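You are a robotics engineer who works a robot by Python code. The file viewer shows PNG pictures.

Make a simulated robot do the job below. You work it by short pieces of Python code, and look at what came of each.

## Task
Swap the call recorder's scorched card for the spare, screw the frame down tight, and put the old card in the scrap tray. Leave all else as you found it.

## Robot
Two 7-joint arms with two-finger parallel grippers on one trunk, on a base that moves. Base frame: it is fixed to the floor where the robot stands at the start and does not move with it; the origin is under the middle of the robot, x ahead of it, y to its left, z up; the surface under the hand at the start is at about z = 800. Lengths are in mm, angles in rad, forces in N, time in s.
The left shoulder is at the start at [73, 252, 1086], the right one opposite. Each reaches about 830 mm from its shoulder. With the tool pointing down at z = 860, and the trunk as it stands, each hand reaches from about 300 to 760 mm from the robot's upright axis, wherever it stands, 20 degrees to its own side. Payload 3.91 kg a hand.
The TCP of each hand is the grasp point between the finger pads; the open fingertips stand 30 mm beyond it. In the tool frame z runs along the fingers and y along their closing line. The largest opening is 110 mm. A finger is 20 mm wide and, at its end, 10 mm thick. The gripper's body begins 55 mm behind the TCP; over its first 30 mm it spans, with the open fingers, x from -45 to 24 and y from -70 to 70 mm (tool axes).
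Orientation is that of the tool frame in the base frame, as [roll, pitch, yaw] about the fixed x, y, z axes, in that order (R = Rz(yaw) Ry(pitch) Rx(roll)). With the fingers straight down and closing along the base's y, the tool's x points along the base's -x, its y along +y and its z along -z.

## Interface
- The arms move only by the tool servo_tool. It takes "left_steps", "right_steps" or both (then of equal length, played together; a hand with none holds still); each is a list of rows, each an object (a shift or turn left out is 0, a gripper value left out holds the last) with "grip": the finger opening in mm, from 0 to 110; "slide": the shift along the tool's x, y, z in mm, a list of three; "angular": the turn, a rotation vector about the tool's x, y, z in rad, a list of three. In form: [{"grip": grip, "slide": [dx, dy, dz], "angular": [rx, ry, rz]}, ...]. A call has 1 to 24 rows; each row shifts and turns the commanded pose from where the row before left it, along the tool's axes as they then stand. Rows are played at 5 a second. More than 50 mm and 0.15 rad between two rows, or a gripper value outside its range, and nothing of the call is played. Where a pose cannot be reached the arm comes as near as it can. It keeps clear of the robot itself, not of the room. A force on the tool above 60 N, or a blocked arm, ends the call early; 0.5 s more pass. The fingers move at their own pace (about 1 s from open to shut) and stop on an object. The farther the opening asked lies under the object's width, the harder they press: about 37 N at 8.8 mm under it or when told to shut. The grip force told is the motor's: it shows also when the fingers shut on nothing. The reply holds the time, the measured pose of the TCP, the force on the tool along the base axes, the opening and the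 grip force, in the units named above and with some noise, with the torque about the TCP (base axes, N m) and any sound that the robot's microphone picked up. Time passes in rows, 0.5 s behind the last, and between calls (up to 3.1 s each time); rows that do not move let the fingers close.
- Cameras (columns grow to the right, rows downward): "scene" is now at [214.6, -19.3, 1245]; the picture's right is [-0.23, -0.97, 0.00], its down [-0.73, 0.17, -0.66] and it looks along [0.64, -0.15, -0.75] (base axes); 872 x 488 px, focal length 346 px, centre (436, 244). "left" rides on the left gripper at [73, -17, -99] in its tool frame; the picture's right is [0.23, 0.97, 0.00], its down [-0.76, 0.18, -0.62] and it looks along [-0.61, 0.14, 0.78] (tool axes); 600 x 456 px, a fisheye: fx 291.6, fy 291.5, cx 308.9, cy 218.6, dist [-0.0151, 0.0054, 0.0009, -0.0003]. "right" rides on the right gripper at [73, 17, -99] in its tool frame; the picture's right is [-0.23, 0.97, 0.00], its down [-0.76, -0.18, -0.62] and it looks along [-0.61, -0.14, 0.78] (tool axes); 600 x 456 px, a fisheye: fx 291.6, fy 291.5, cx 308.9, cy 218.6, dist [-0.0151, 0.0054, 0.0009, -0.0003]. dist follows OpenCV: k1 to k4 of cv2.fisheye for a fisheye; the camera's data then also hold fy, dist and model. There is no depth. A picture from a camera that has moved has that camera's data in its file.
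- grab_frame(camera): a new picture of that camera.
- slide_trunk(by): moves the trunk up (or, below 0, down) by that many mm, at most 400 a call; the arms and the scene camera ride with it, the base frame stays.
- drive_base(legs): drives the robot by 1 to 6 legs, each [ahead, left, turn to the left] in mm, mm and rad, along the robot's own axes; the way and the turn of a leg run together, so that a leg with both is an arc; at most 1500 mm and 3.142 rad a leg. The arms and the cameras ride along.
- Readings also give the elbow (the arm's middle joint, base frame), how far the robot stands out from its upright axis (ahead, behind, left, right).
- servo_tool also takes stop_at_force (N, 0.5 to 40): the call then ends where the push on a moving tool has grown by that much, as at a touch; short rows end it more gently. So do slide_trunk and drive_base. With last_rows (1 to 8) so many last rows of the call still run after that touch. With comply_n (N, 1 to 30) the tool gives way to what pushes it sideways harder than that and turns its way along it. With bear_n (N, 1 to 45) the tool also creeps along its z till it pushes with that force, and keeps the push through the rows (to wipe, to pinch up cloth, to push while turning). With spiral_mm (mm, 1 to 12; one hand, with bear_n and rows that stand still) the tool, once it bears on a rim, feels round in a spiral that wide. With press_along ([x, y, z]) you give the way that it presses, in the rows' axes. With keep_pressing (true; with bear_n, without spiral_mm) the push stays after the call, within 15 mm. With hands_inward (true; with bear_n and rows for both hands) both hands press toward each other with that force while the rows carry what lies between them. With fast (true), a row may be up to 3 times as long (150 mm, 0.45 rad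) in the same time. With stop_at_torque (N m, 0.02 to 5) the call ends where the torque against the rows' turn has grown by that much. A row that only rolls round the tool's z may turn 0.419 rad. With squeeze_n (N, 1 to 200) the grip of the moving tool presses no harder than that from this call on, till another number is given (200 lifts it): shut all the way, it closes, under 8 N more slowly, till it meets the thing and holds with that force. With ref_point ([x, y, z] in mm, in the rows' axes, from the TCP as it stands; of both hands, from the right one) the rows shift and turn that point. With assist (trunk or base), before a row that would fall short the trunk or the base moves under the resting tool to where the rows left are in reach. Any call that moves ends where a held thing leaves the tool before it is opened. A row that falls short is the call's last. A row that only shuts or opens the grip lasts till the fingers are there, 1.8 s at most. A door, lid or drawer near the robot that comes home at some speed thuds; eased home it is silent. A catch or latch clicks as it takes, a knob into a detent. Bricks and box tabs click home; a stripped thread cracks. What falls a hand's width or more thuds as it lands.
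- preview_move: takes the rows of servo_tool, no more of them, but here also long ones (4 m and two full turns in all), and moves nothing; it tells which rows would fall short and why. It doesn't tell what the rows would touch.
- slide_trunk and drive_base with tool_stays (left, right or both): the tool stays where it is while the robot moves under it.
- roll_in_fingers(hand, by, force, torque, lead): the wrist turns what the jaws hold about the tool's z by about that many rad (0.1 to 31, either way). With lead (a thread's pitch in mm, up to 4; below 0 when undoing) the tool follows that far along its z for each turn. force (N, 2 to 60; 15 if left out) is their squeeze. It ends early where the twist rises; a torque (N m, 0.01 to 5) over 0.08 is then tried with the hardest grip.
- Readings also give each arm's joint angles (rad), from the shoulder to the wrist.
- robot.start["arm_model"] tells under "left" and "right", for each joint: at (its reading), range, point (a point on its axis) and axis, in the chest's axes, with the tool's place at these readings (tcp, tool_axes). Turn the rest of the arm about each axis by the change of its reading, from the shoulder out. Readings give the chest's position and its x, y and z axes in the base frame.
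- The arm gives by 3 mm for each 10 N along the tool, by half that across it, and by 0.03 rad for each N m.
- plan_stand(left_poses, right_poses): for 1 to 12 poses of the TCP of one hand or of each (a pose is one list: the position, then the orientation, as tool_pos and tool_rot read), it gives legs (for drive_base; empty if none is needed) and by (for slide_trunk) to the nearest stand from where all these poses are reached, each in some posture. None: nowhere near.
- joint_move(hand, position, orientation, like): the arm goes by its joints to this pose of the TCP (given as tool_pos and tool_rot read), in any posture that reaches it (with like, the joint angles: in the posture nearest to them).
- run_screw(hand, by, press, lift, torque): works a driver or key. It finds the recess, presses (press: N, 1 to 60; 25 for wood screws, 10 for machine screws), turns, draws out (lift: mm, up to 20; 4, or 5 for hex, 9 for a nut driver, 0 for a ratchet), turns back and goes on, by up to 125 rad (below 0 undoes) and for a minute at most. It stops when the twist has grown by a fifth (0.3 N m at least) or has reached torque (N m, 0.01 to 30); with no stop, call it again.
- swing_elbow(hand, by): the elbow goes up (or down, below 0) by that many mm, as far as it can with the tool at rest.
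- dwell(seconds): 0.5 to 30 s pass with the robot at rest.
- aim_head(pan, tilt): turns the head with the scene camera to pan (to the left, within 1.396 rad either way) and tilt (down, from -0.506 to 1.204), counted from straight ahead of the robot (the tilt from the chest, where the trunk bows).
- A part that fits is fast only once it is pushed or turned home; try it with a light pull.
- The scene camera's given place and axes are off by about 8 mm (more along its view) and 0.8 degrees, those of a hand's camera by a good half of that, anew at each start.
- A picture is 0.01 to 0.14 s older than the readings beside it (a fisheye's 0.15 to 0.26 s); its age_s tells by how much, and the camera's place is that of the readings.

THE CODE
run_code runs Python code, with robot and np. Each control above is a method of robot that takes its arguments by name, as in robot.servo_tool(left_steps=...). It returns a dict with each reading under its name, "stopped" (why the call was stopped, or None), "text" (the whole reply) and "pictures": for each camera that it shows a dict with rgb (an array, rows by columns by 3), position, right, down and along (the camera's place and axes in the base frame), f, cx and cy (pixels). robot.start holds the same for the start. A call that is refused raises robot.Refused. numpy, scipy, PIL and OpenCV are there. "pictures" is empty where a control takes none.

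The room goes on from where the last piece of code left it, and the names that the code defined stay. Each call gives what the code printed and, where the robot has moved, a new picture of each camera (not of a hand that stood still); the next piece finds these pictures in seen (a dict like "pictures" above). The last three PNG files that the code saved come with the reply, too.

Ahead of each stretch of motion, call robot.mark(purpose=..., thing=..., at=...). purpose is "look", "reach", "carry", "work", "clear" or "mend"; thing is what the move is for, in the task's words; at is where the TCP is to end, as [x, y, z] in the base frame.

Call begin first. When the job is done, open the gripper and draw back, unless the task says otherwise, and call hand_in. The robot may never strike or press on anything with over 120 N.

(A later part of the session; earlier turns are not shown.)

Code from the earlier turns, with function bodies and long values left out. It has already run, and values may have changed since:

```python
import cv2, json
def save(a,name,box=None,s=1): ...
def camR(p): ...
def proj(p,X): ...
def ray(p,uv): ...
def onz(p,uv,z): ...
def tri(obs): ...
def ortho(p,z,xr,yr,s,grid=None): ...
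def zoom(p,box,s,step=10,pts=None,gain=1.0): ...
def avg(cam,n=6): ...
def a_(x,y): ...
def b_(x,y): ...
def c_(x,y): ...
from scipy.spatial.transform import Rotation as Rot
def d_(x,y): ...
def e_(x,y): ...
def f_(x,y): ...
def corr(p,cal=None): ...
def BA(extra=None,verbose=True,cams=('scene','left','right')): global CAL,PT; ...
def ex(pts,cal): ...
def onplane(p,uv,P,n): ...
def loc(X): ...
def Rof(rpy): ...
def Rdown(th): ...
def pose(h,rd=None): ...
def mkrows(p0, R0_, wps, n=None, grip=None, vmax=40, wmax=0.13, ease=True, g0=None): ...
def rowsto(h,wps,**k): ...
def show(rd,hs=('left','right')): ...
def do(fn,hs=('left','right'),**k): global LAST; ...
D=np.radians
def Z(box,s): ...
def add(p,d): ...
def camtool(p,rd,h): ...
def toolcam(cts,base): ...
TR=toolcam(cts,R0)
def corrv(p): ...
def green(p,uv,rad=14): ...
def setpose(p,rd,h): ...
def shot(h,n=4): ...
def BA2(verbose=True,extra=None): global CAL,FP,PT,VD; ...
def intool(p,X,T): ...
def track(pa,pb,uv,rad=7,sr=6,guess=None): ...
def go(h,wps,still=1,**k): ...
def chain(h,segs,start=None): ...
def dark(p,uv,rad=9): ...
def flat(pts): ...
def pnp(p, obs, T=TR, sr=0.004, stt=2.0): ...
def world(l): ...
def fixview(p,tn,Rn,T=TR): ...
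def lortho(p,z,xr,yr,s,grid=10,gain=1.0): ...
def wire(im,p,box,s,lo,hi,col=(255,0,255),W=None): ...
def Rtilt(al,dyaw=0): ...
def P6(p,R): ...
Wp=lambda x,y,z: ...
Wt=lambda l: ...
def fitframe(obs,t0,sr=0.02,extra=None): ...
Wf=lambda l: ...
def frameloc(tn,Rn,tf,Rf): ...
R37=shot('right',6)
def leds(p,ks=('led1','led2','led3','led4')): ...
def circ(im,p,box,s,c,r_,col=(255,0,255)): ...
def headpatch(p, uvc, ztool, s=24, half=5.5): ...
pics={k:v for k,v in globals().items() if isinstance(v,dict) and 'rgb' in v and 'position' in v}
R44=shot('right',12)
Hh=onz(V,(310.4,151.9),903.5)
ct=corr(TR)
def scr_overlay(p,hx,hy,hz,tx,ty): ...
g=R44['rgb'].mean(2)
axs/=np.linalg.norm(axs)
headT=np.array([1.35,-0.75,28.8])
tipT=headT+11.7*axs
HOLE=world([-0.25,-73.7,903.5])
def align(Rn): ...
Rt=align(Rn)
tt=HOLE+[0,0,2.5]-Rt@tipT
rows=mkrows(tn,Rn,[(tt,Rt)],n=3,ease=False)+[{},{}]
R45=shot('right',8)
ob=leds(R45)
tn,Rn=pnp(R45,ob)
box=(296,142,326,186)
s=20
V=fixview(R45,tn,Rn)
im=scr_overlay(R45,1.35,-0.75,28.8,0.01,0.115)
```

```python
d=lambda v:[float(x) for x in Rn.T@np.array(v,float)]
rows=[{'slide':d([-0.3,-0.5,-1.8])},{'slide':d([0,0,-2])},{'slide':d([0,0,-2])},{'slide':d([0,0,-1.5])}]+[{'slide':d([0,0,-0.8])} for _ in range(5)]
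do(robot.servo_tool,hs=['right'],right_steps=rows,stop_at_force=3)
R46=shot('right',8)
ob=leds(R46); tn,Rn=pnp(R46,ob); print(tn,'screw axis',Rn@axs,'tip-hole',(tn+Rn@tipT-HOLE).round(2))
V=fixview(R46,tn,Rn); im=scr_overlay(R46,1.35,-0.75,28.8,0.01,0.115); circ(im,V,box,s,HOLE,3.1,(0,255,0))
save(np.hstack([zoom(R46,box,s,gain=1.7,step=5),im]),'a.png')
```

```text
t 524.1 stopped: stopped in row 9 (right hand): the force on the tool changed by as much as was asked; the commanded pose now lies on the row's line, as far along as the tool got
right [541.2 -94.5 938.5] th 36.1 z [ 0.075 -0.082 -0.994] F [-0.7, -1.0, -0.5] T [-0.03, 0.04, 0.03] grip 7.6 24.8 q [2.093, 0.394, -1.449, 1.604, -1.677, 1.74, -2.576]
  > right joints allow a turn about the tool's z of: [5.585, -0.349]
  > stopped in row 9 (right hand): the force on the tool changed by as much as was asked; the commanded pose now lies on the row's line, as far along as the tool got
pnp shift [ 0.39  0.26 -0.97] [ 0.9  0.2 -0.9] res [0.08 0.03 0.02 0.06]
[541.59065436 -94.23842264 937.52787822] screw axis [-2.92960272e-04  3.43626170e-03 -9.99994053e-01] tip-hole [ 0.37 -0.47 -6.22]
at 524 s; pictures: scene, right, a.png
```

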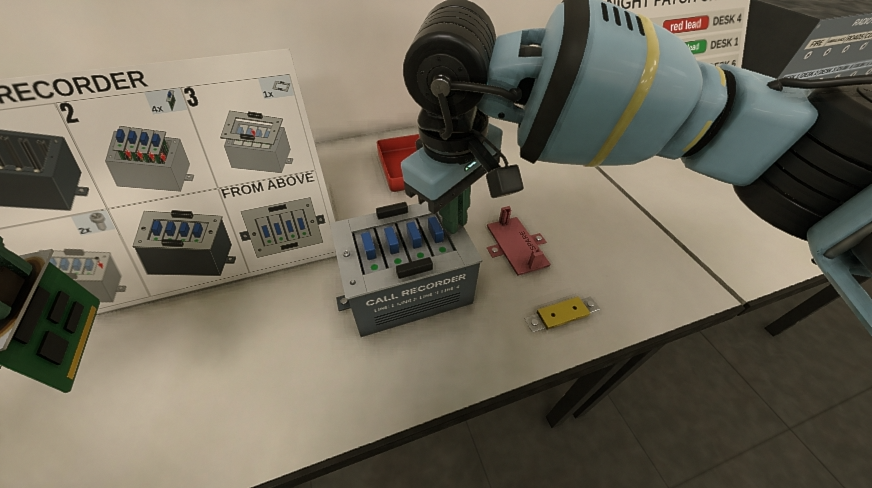

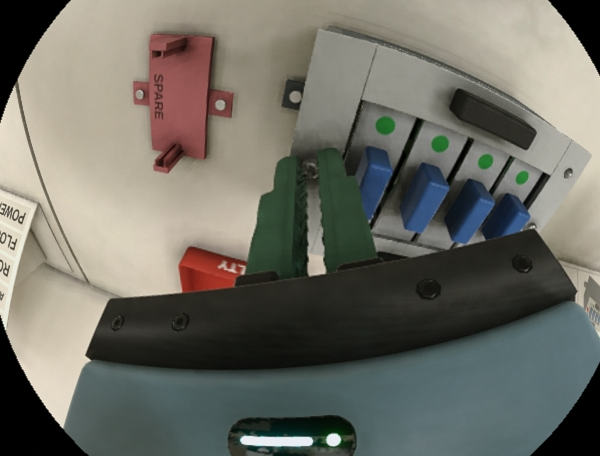

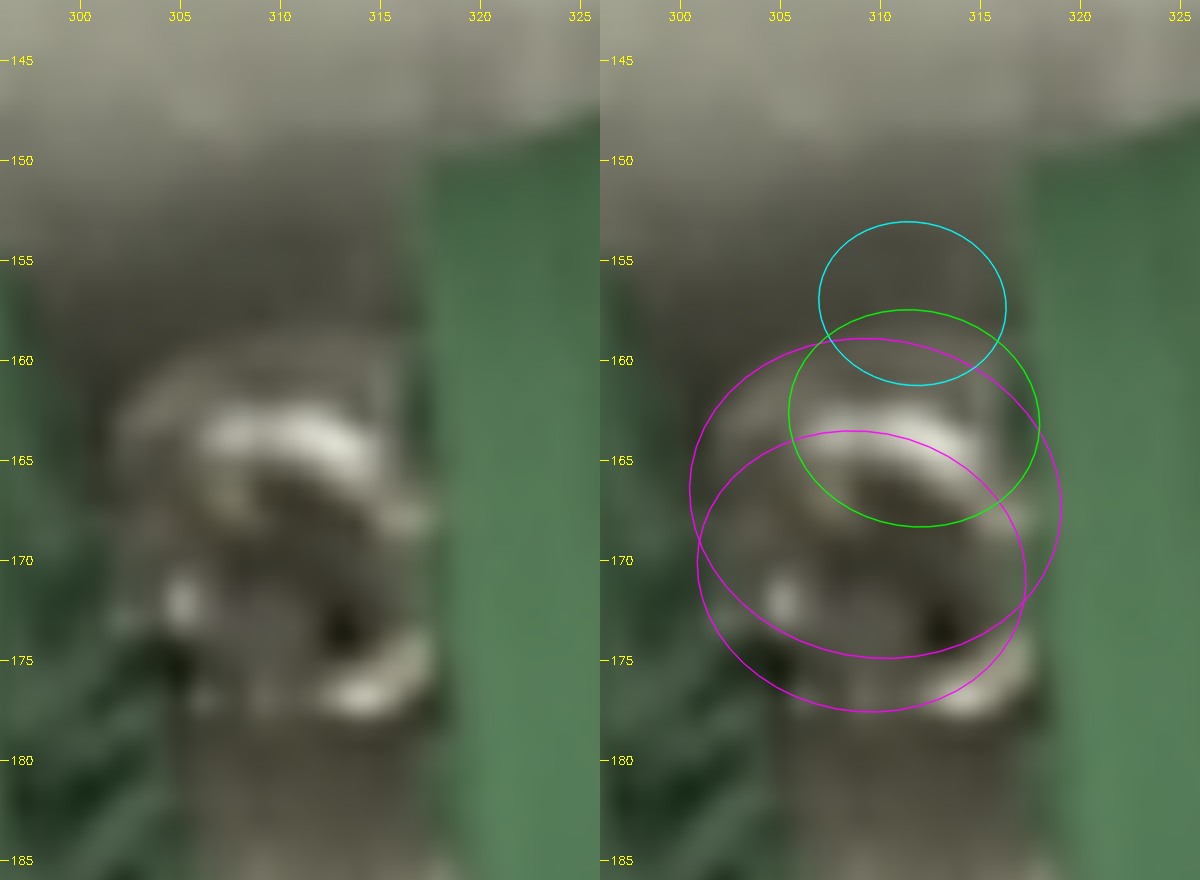

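```python
robot.mark(purpose='work',thing='start the right frame screw in its thread',at=[542.9,-97.4,937.0])
f=lambda v:[float(x) for x in v]
rows=[{'slide':f(Rn.T@np.array([-0.15,0.2,-0.9]))}]+[{'angular':f(axs*0.148),'slide':f(axs*0.148*0.8/(2*np.pi))} for _ in range(22)]+[{}]
do(robot.servo_tool,hs=['right'],right_steps=rows,ref_point=f(headT),stop_at_torque=0.15)
R47=shot('right',8)
ob=leds(R47); tn,Rn=pnp(R47,ob); print(tn,'screw axis',Rn@axs,'tip-hole',(tn+Rn@tipT-HOLE).round(2),'head-hole',(tn+Rn@headT-HOLE).round(2))
V=fixview(R47,tn,Rn); im=scr_overlay(R47,1.35,-0.75,28.8,0.01,0.115); circ(im,V,box,s,HOLE,3.1,(0,255,0))
save(np.hstack([zoom(R47,box,s,gain=1.7,step=5),im]),'a.png')
```

```text
t 529.0 stopped: None
right [ 543.  -100.5  935.9] th -150.1 z [-0.066  0.099 -0.993] F [-3.0, -0.6, 1.8] T [-0.02, 0.02, 0.02] grip 7.6 24.5 q [2.086, 0.459, -1.433, 1.534, -1.485, 1.644, 0.562]
  > right joints allow a turn about the tool's z of: [2.443, -3.491]
pnp shift [-7.02  3.78 -8.07] [  5.9   0.8 -74.2] res [1.59 0.76 2.2  7.2 ]
[535.97623218 -96.71637695 927.83198615] screw axis [ 0.00352776  0.01590969 -0.99986721] tip-hole [ -7.98   5.38 -15.84] head-hole [-8.03  5.19 -4.14]
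at 529 s; pictures: scene, right, a.png
```

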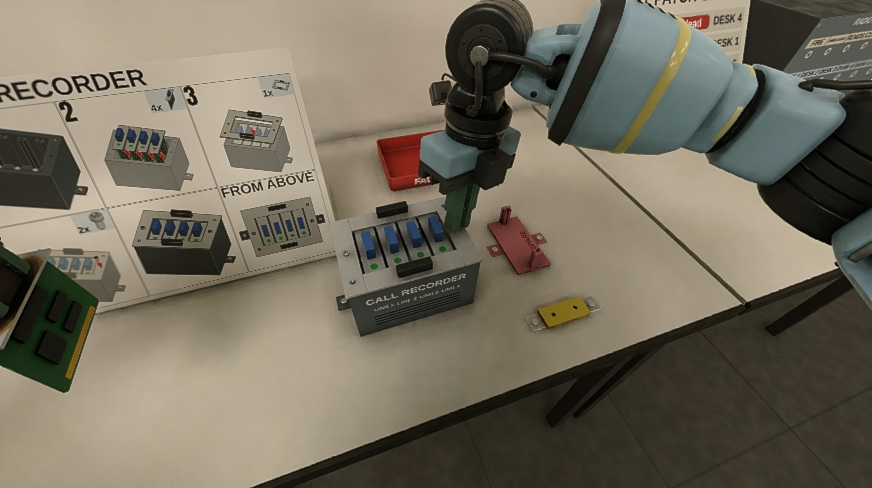

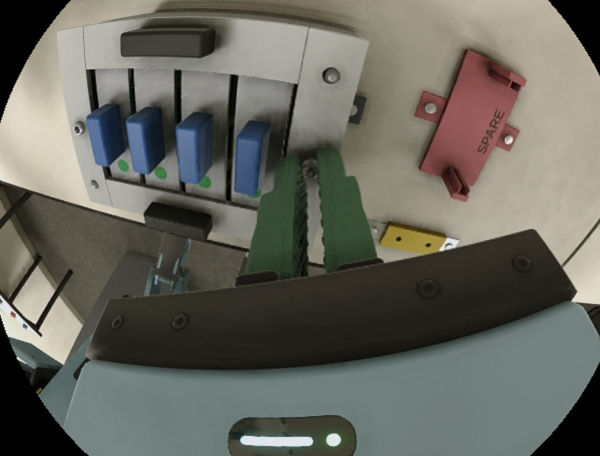

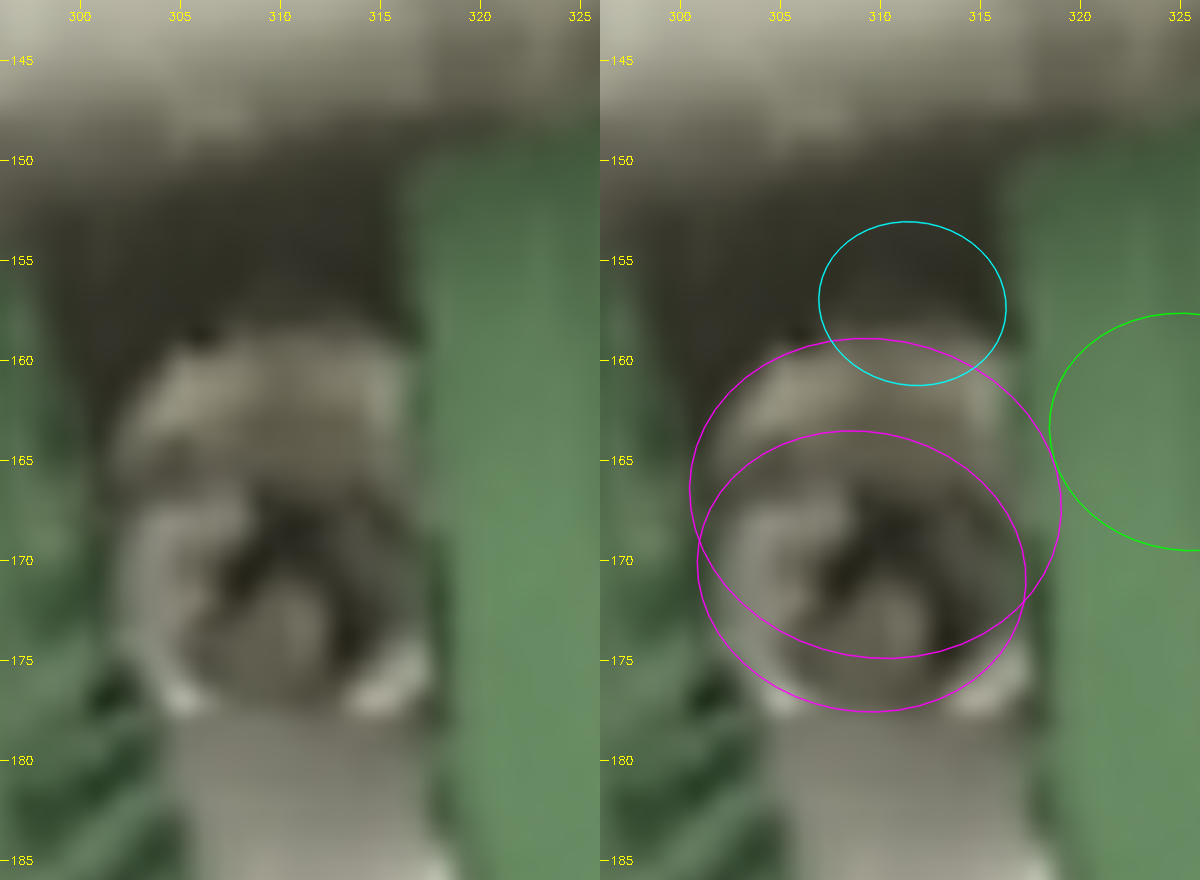

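```python
c=corr(R47)
ks=['led1','led2','pinR','pinL','scrL','boltS1','boltS2','hole1','hole2','cBR','cBL','winBR','winBL','seamBR']
pts=[proj(c,PT[k]) for k in ks]
print({k:np.round(q,1).tolist() for k,q in zip(ks,pts)})
tiles=[]
for k,q in zip(ks,pts):
    b=(int(q[0])-12,int(q[1])-12,int(q[0])+13,int(q[1])+13)
    im=zoom(R47,b,11,step=5,gain=1.25,pts=[q]); cv2.putText(im,k,(100,265),0,0.6,(0,255,255),1); tiles.append(im)
tiles.append(tiles[0]*0)
save(np.vstack([np.hstack(tiles[i:i+5]) for i in (0,5,10)]),'a.png')
```

```text
{'led1': [128.0, 178.3], 'led2': [164.9, 182.9], 'pinR': [325.7, 73.9], 'pinL': [101.5, 198.1], 'scrL': [82.0, 144.3], 'boltS1': [432.9, 99.6], 'boltS2': [514.8, 126.1], 'hole1': [410.8, 234.7], 'hole2': [440.8, 239.1], 'cBR': [361.5, 36.1], 'cBL': [52.6, 51.2], 'winBR': [293.3, 85.4], 'winBL': [84.3, 86.6], 'seamBR': [299.4, 27.2]}
at 529 s; pictures: a.png
```

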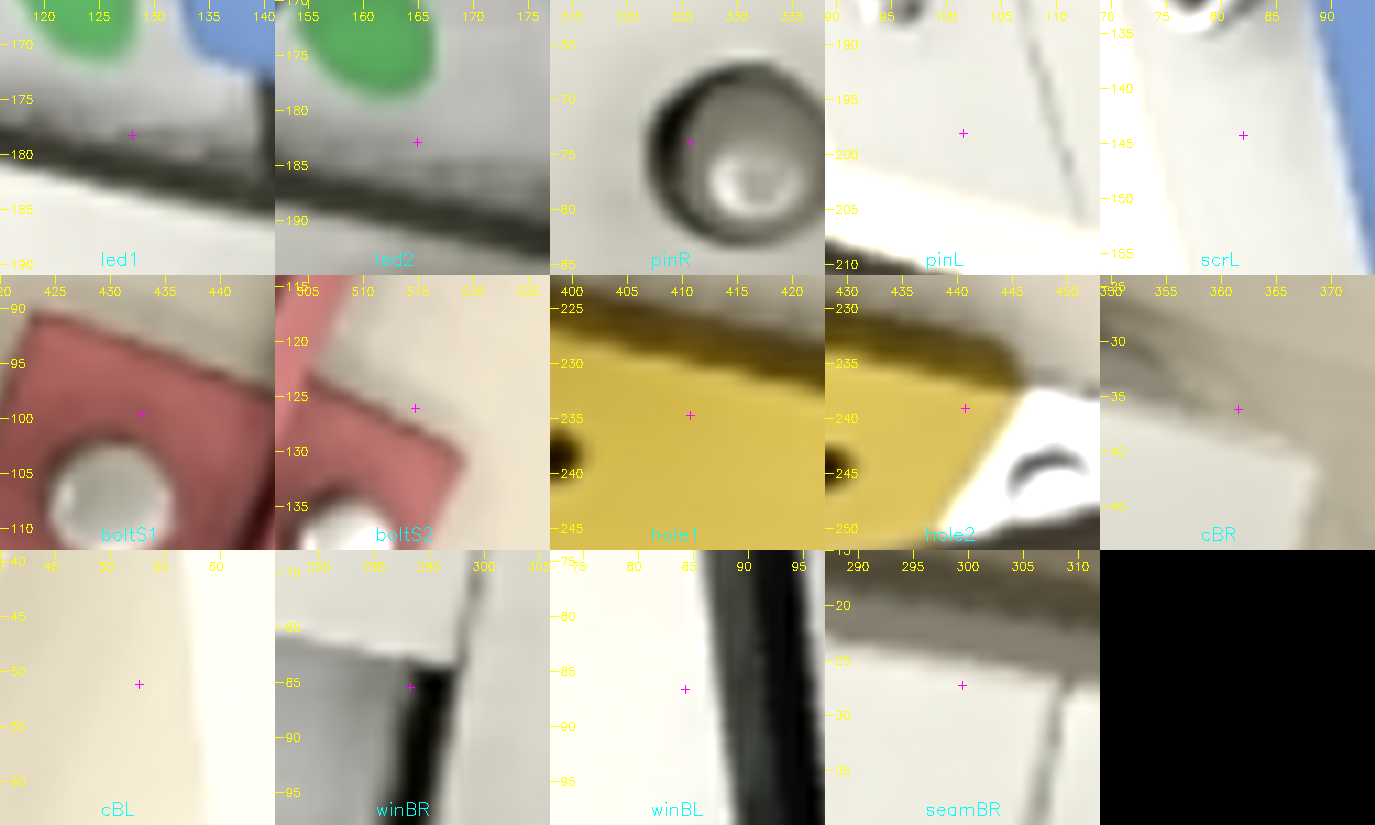

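```python
R48=shot('right',6)
print(np.abs(R48['rgb']-R47['rgb']).mean(), R48.get('age_s'))
obs=[('pinR',(331,75)),('led2',green(R47,(161,173),8)),('boltS1',(430.2,107.8)),('boltS2',(508.3,139)),('hole1',(398.3,238.3)),('hole2',(428,244.3)),('cBR',(368.7,41)),('winBR',(297.5,83.5)),('seamBR',(308.5,26.5))]
t_,R_=R47['tool']
Q=Rot.from_rotvec(-0.07*axs).as_matrix()
q=dict(R47); q['tool']=(t_+R_@(headT-Q@headT),R_@Q)
tn,Rn=pnp(q,obs,sr=0.01); print(tn,'screw axis',Rn@axs,'head-hole',(tn+Rn@headT-HOLE).round(2))
print('by reading',(t_+R_@headT-HOLE).round(2),R_@axs)
```

```text
5.3207006 0.22
pnp shift [ 0.61 -1.4   1.68] [ 0.3  3.  -7.1] res [0.44 0.49 0.6  0.5  0.35 0.34 0.27 0.34 0.6 ]
[ 543.8872031  -101.81634401  937.58225314] screw axis [ 0.00204781  0.00777246 -0.9999677 ] head-hole [-0.17 -0.14  5.57]
by reading [-0.83  1.2   3.89] [-8.63921807e-04  5.38124331e-03 -9.99985148e-01]
at 529 s; pictures: none, as the robot has not moved
```

```python
c=corr(R48); obs2=[]
for k,uv in obs:
    q_,sc=track(R47,R48,uv,rad=8,sr=5,guess=proj(c,PT[k])); obs2.append((k,q_)); print(k,q_.round(1),round(sc,2))
tn,Rn=pnp(R48,obs2); print(tn,'screw axis',Rn@axs,'head-hole',(tn+Rn@headT-HOLE).round(2))
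V=fixview(R48,tn,Rn); im=scr_overlay(R48,1.35,-0.75,28.8,0.01,0.115); circ(im,V,box,s,HOLE,3.1,(0,255,0))
save(np.hstack([zoom(R48,box,s,gain=1.7,step=5),im]),'a.png')
```

```text
pinR [330.7  75. ] 0.99
led2 [163.6 177.9] 0.33
boltS1 [431.  104.6] 0.41
boltS2 [513.3 121.1] 0.37
hole1 [415.8 229.7] 0.34
hole2 [442.6 234.4] 0.39
cBR [366.5  40.8] 0.85
winBR [297.4  83.5] 1.0
seamBR [297.8  24.6] 0.98
pnp shift [-0.91  2.11  0.89] [-12.3 -20.    1. ] res [2.92 4.81 8.65 1.22 5.26 2.41 6.13 0.07 6.13]
[542.09441285 -98.38684897 936.78864744] screw axis [-0.01209586 -0.01523307 -0.9998108 ] head-hole [-2.07  2.72  4.71]
at 529 s; pictures: a.png
```

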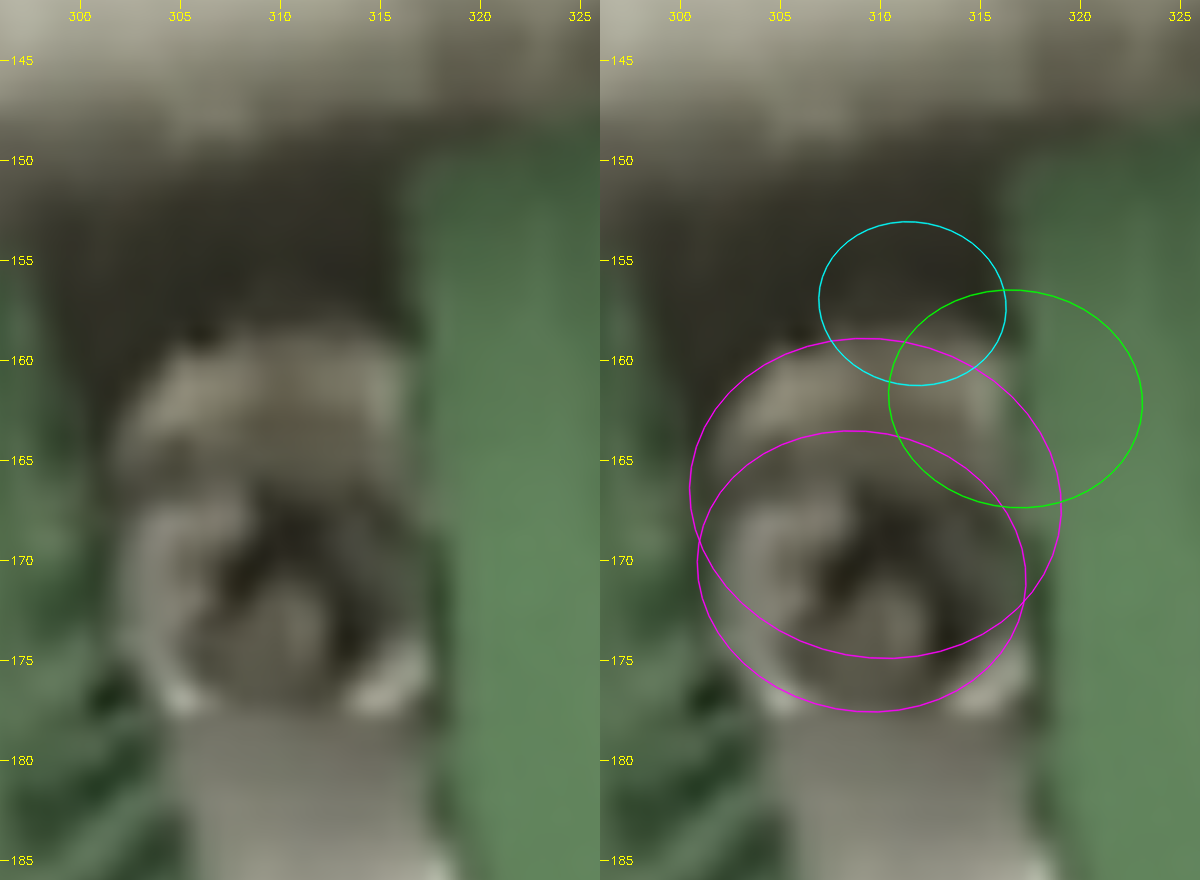

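```python
p0,R0_=pose('right')
rows=[{'angular':f(axs*0.148),'slide':f(axs*0.148*0.8/(2*np.pi))} for _ in range(9)]+[{},{},{}]
rows[0]['slide']=f(np.array(rows[0]['slide'])+R0_.T@np.array([-0.35,-0.05,0]))
do(robot.servo_tool,hs=['right'],right_steps=rows,ref_point=f(headT),stop_at_torque=0.15)
R49=shot('right',10)
save(R49['rgb'],'r.png',s=2)
print(proj(corr(R49),np.array([845,245,815.])))
```

```text
t 531.4 stopped: None
right [539.2 -98.2 936.7] th 133.4 z [ 0.081  0.088 -0.993] F [2.5, 1.6, 0.5] T [0.02, 0.0, 0.01] grip 7.6 24.8 q [2.107, 0.503, -1.468, 1.679, -1.597, 1.562, 1.988]
  > right joints allow a turn about the tool's z of: [0.873, -4.887]
[ 50.29716071 217.02767638]
at 531 s; pictures: scene, right, r.png
```

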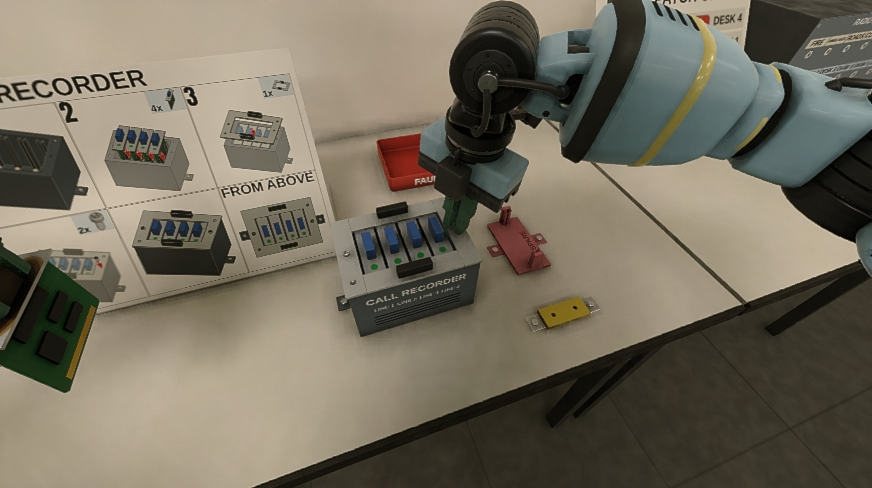

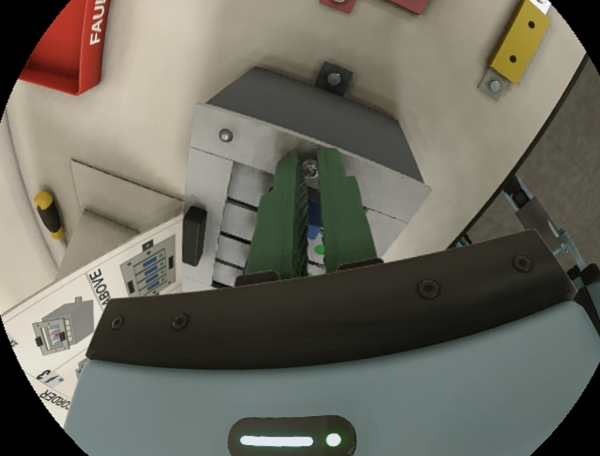

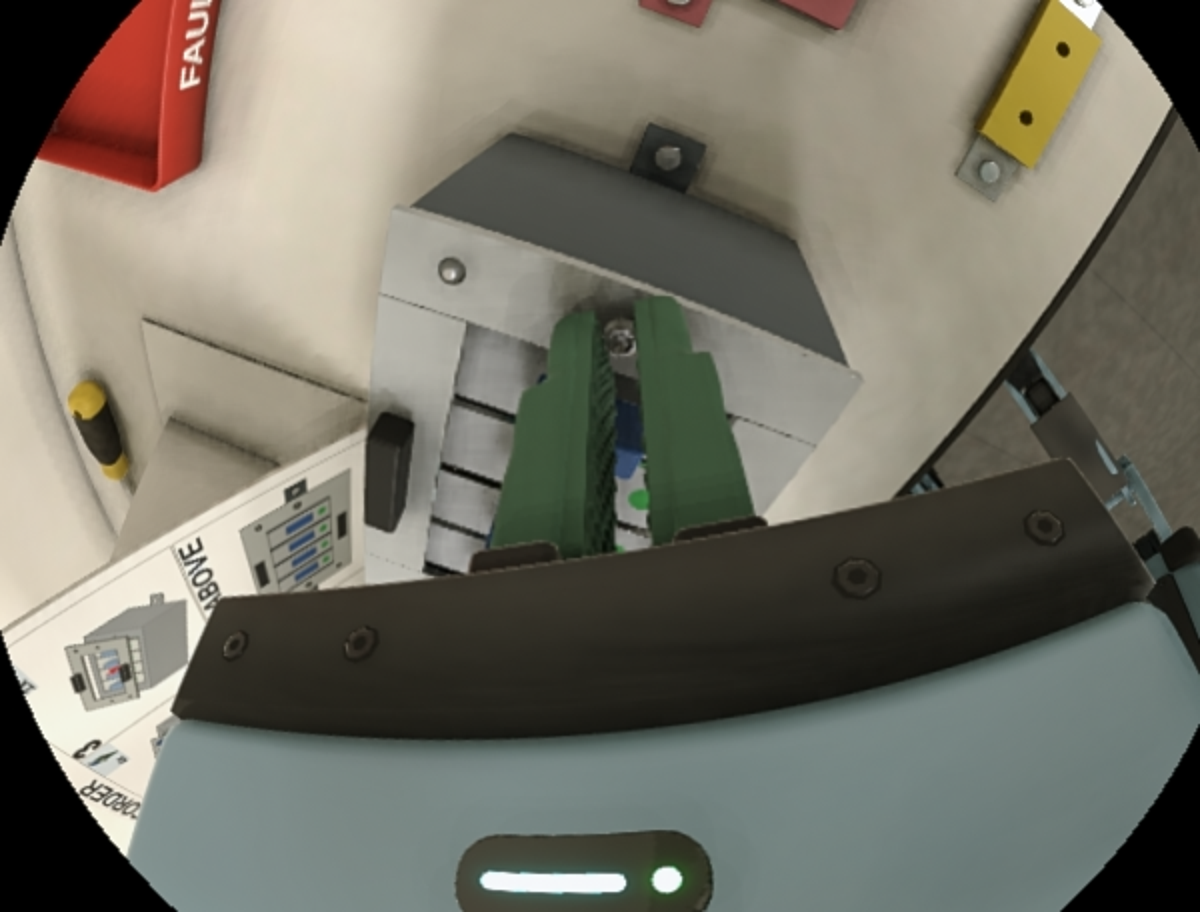

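```python
save(zoom(R49,(10,160,110,280),9,gain=1.25),'a.png')
ims=[np.asarray(pics[k]['rgb']).astype(np.uint8) for k in ('S0','S1','S2','S3','S4','S5')]
print([i.shape for i in ims])
save(np.vstack([np.hstack(ims[0:2]),np.hstack(ims[2:4]),np.hstack(ims[4:6])]),'b.png')
c=corr(R49)
for uv in [(42,195),(50,217),(59,236),(66,246)]: print(uv,onz(c,uv,814).round())
for uv in [(72,159),(87,208),(183,201)]: print('foot',uv,onz(c,uv,802).round())
for uv in [(12,130),(30,197),(55,262)]: print('wall',uv,onz(c,uv,800).round())
```

```text
[(488, 872, 3), (488, 872, 3), (488, 872, 3), (488, 872, 3), (488, 872, 3), (488, 872, 3)]
(42, 195) [857. 201. 814.]
(50, 217) [847. 247. 814.]
(59, 236) [833. 290. 814.]
(66, 246) [819. 310. 814.]
foot (72, 159) [789. 103. 802.]
foot (87, 208) [764. 182. 802.]
foot (183, 201) [620.  75. 802.]
wall (12, 130) [940. 121. 800.]
wall (30, 197) [918. 255. 800.]
wall (55, 262) [893. 452. 800.]
at 531 s; pictures: a.png, b.png
```

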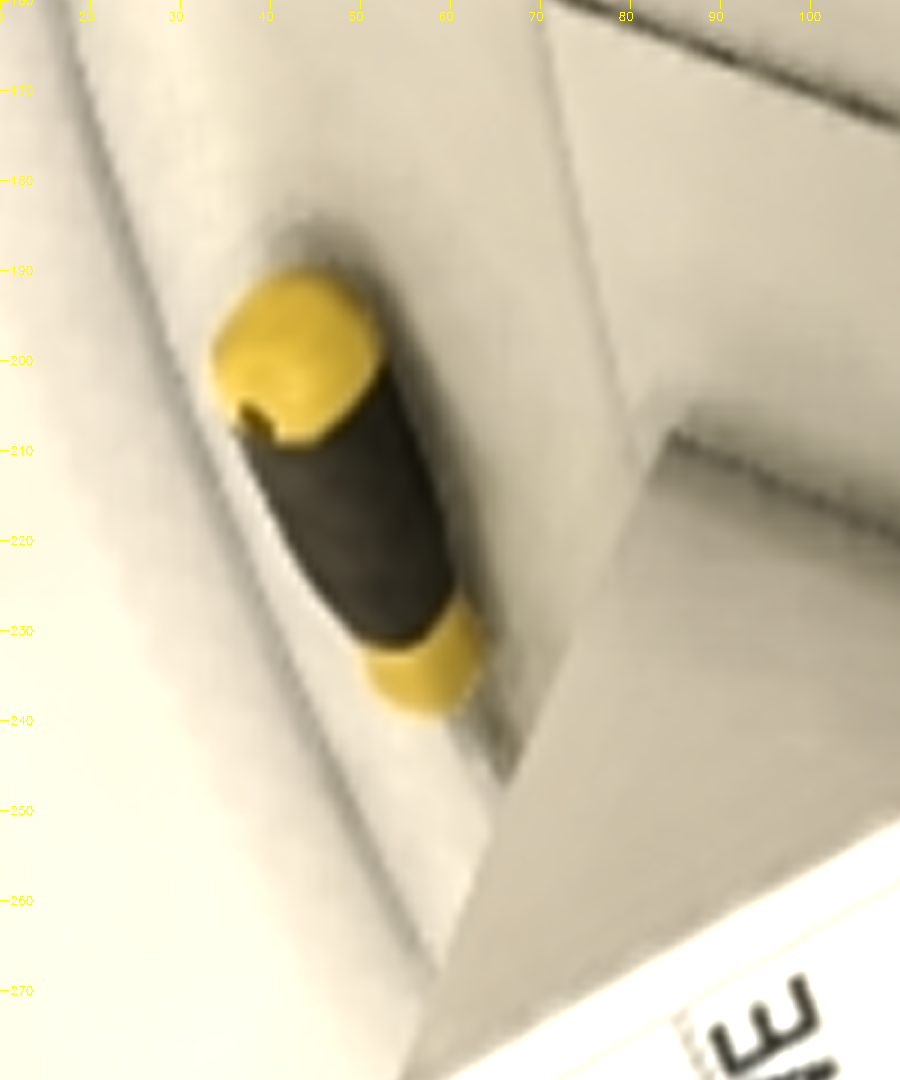

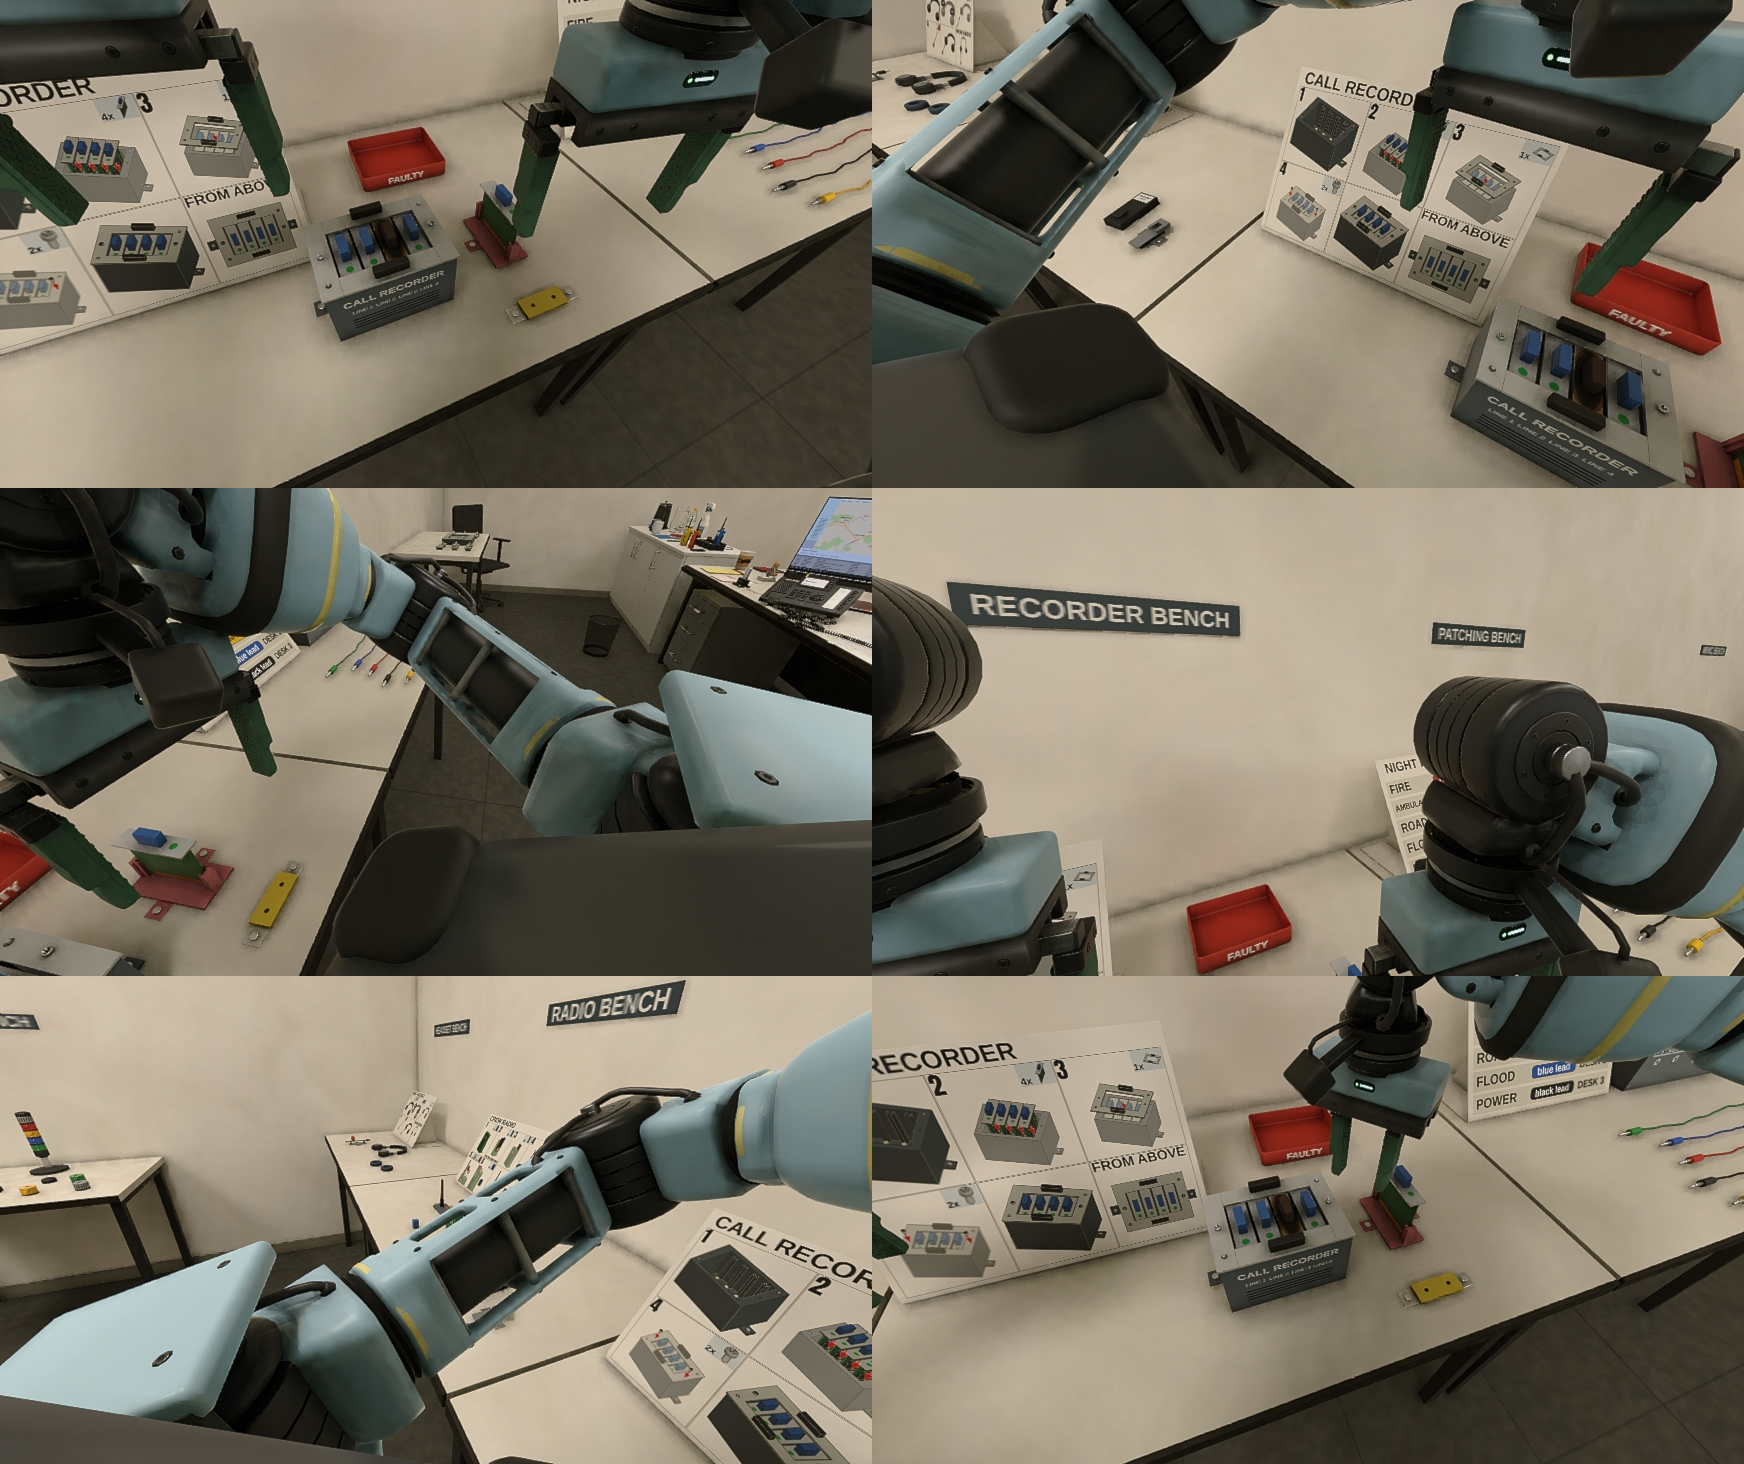

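```python
c=corr(R49)
ks=['pinR','hole1','hole2','boltY1','cFR','cBR','winBR','seamBR','led2','bFR']
pts=[proj(c,PT[k]) for k in ks]
tiles=[]
for k,q in zip(ks,pts):
    b=(int(q[0])-12,int(q[1])-12,int(q[0])+13,int(q[1])+13)
    im=zoom(R49,b,11,step=5,gain=1.25,pts=[q]); cv2.putText(im,k,(100,265),0,0.6,(0,255,255),1); tiles.append(im)
print({k:np.round(q,1).tolist() for k,q in zip(ks,pts)})
save(np.vstack([np.hstack(tiles[i:i+5]) for i in (0,5)]),'a.png')
print(dark(R49,(513,59),6),dark(R49,(531,25),6),green(R49,(319,249),7))
```

```text
{'pinR': [225.6, 132.5], 'hole1': [513.6, 56.6], 'hole2': [532.0, 22.1], 'boltY1': [495.2, 83.5], 'cFR': [434.0, 187.7], 'cBR': [195.4, 100.4], 'winBR': [233.9, 158.3], 'seamBR': [188.9, 143.5], 'led2': [306.6, 274.5], 'bFR': [398.1, 118.1]}
(array([512.55584536,  58.44479955]), np.float64(7.283151772479786)) (array([531.06332148,  24.27858685]), np.float64(7.282459793708103)) [319.73114718 249.2920641 ]
at 531 s; pictures: a.png
```

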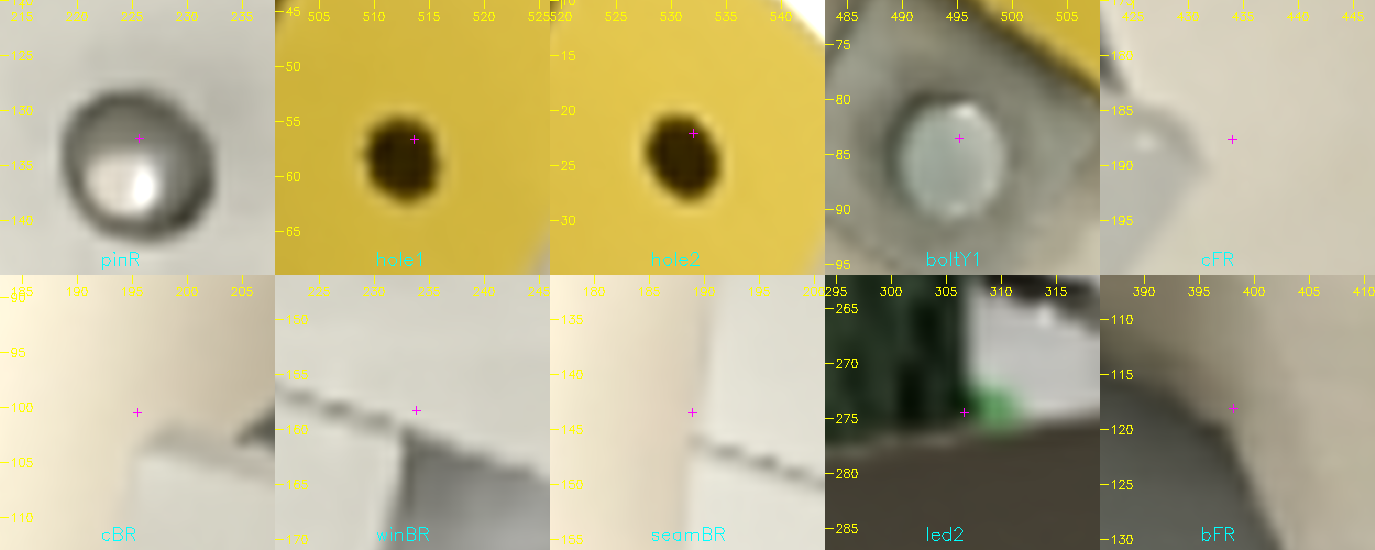

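```python
obs=[('pinR',(225.5,135.0)),('hole1',(512.6,58.4)),('hole2',(531.1,24.3)),('boltY1',(494.5,85.5)),('winBR',(232.6,160.3)),('seamBR',(188.8,146.0)),('led3',(319.7,249.3)),('cFR',(431.9,189.8)),('bFR',(397.6,120.0))]
tn,Rn=pnp(R49,obs); print(tn,'screw axis',Rn@axs,'head-hole',(tn+Rn@headT-HOLE).round(2))
V=fixview(R49,tn,Rn); im=scr_overlay(R49,1.35,-0.75,28.8,0.01,0.115); circ(im,V,box,s,HOLE,3.1,(0,255,0))
save(np.hstack([zoom(R49,box,s,gain=1.7,step=5),im]),'a.png')
```

```text
pnp shift [ 0.04 -1.85  0.46] [ 2.7  1.5 -1.1] res [0.43 0.22 0.26 0.26 0.63 0.41 1.09 0.17 0.42]
[ 539.23802583 -100.04719059  937.15861014] screw axis [ 0.00742889  0.00352792 -0.99996618] head-hole [ 0.39 -0.43  5.16]
at 531 s; pictures: a.png
```

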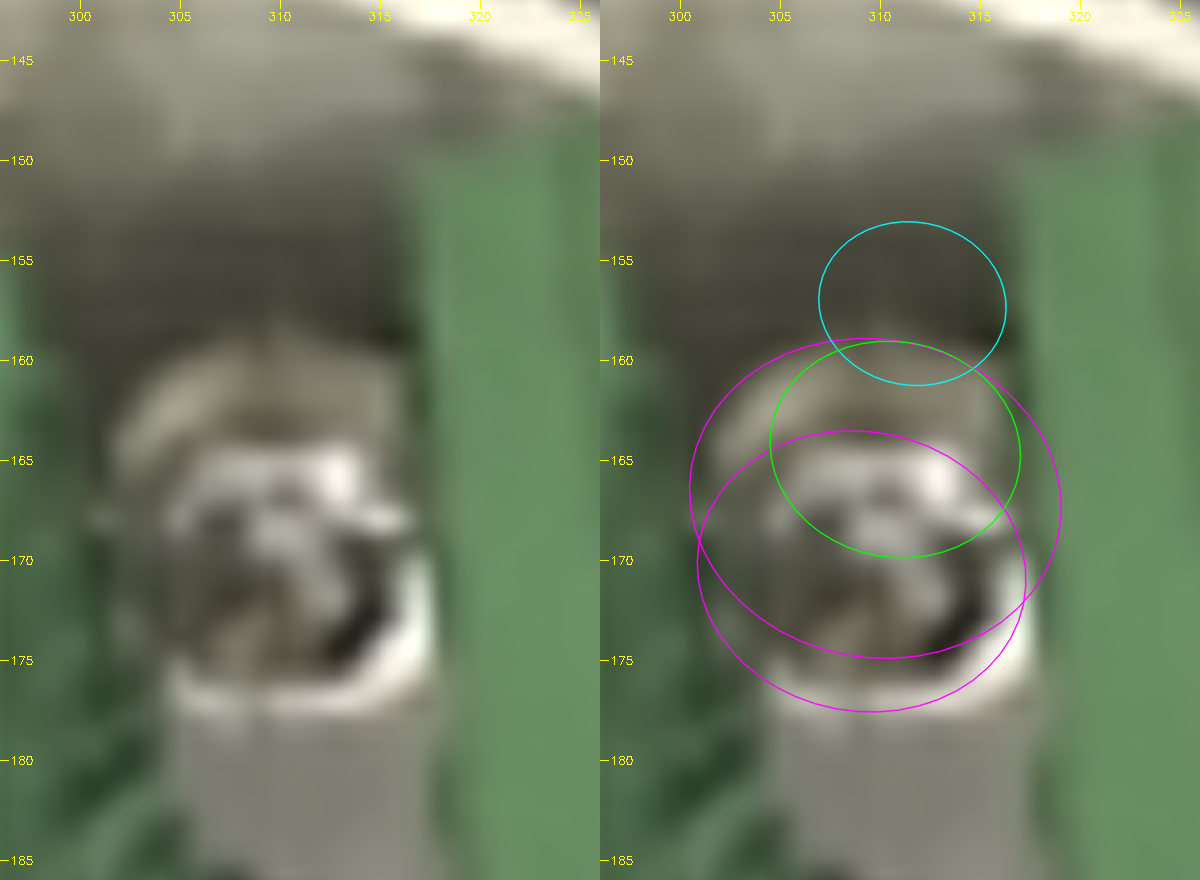

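```python
Rt=Rdown(D(133.4)); tt=np.array([HOLE[0]+0.15,HOLE[1]-0.15,937.0])
rows=[{'grip':13.0}]+mkrows(tn,Rn,[(tt,Rt)],n=1,ease=False,grip=16.5)
tot=D(133.4+360-36-360+0)  # placeholder, set below
tot=D((360+36)-133.4)
rows+=[{'angular':[0,0,-tot/12]} for _ in range(12)]+[{},{}]
print(rows[1],tot/12)
robot.mark(purpose='work',thing='screw the right frame screw down',at=[float(HOLE[0]),float(HOLE[1]),935.2])
do(robot.servo_tool,hs=['right'],right_steps=rows)
R50=shot('right',8)
ob=leds(R50); tn,Rn=pnp(R50,ob); print(tn,Rn[:,2],'hole in tool',((HOLE-tn)@Rn).round(2))
V=fixview(R50,tn,Rn)
def head_overlay(p,V,h):
    im=zoom(p,box,s,gain=1.7,step=5); circ(im,V,box,s,HOLE+[0,0,h-1.7],4.5); circ(im,V,box,s,HOLE+[0,0,h+1.7],3.9); circ(im,V,box,s,HOLE,3.1,(0,255,0)); return im
save(np.hstack([zoom(R50,box,s,gain=1.7,step=5),head_overlay(R50,V,5.15)]),'a.png')
```

```text
{'slide': [0.7687370448562632, -4.225598056032267, 0.6735455108906003], 'angular': [-0.12231690734304441, 0.007398409880353075, -0.00018602377132305014], 'grip': 16.5} 0.3819362179780925
t 535.0 stopped: None
right [543.3 -96.1 936.1] th 36.0 z [-0.007  0.004 -1.   ] F [0.5, 0.1, 0.0] T [0.01, 0.01, 0.01] grip 16.9 0.2 q [2.112, 0.426, -1.47, 1.562, -1.557, 1.676, -2.632]
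  > right joints allow a turn about the tool's z of: [5.585, -0.349]
pnp shift [-0.91 -0.84 -0.16] [ 0.2  0.3 -1.6] res [0.06 0.04 0.04 0.05]
[542.38895299 -96.94246561 935.9350131 ] [-0.00696095  0.00405543 -0.99996755] hole in tool [-0.04 -0.9  32.43]
at 535 s; pictures: scene, right, a.png
```

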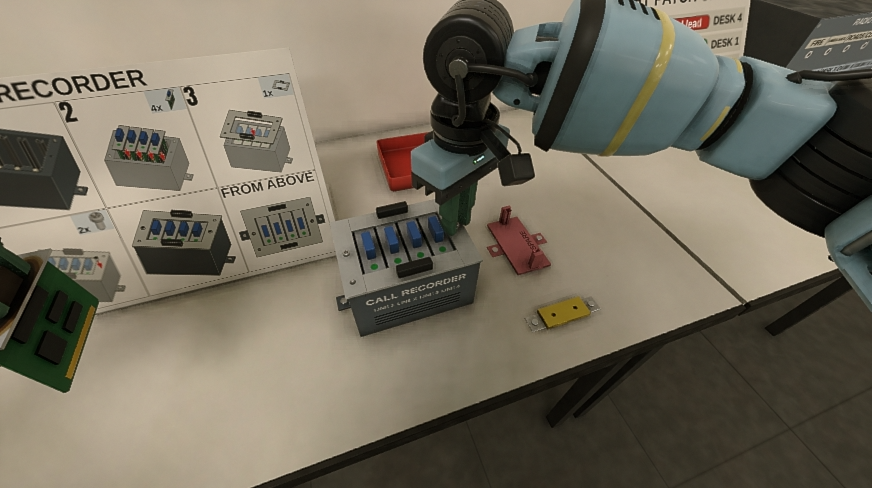

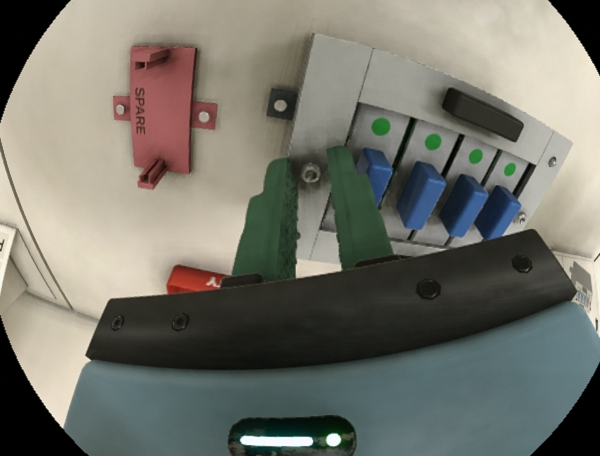

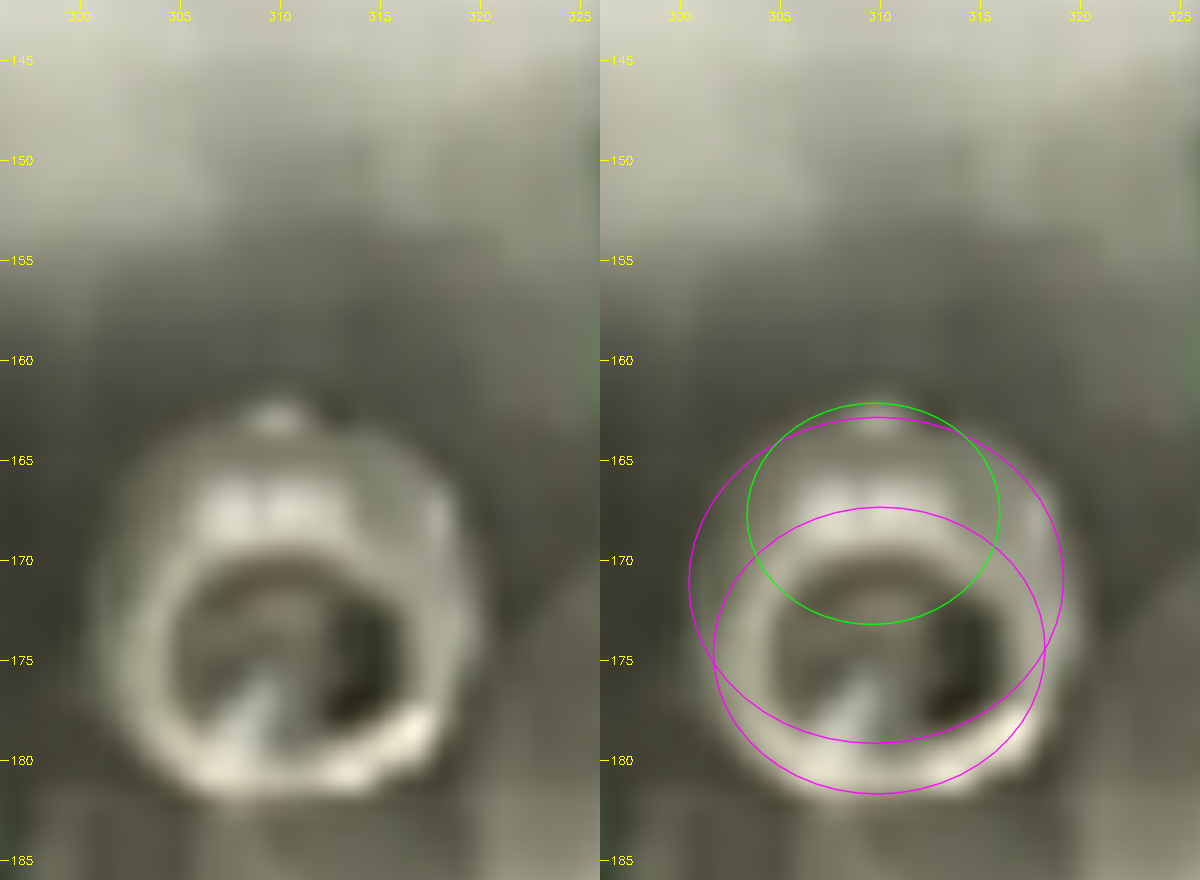

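```python
rd=do(robot.roll_in_fingers,hs=['right'],hand='right',by=31,force=25,lead=0.15)
R51=shot('right',8)
save(zoom(R51,box,s,gain=1.7,step=5),'a.png')
```

```text
t 601.9 stopped: None
right [542.6 -97.3 935.3] th 94.6 z [ 0.007  0.002 -1.   ] F [0.1, -0.7, 0.1] T [-0.01, -0.01, 0.0] grip 15.1 0.0 q [1.885, 0.374, -1.154, 1.573, -1.792, 1.897, 2.609]
  > fingers rolled: 24.086
  > strokes: 8
at 602 s; pictures: scene, right, a.png
```

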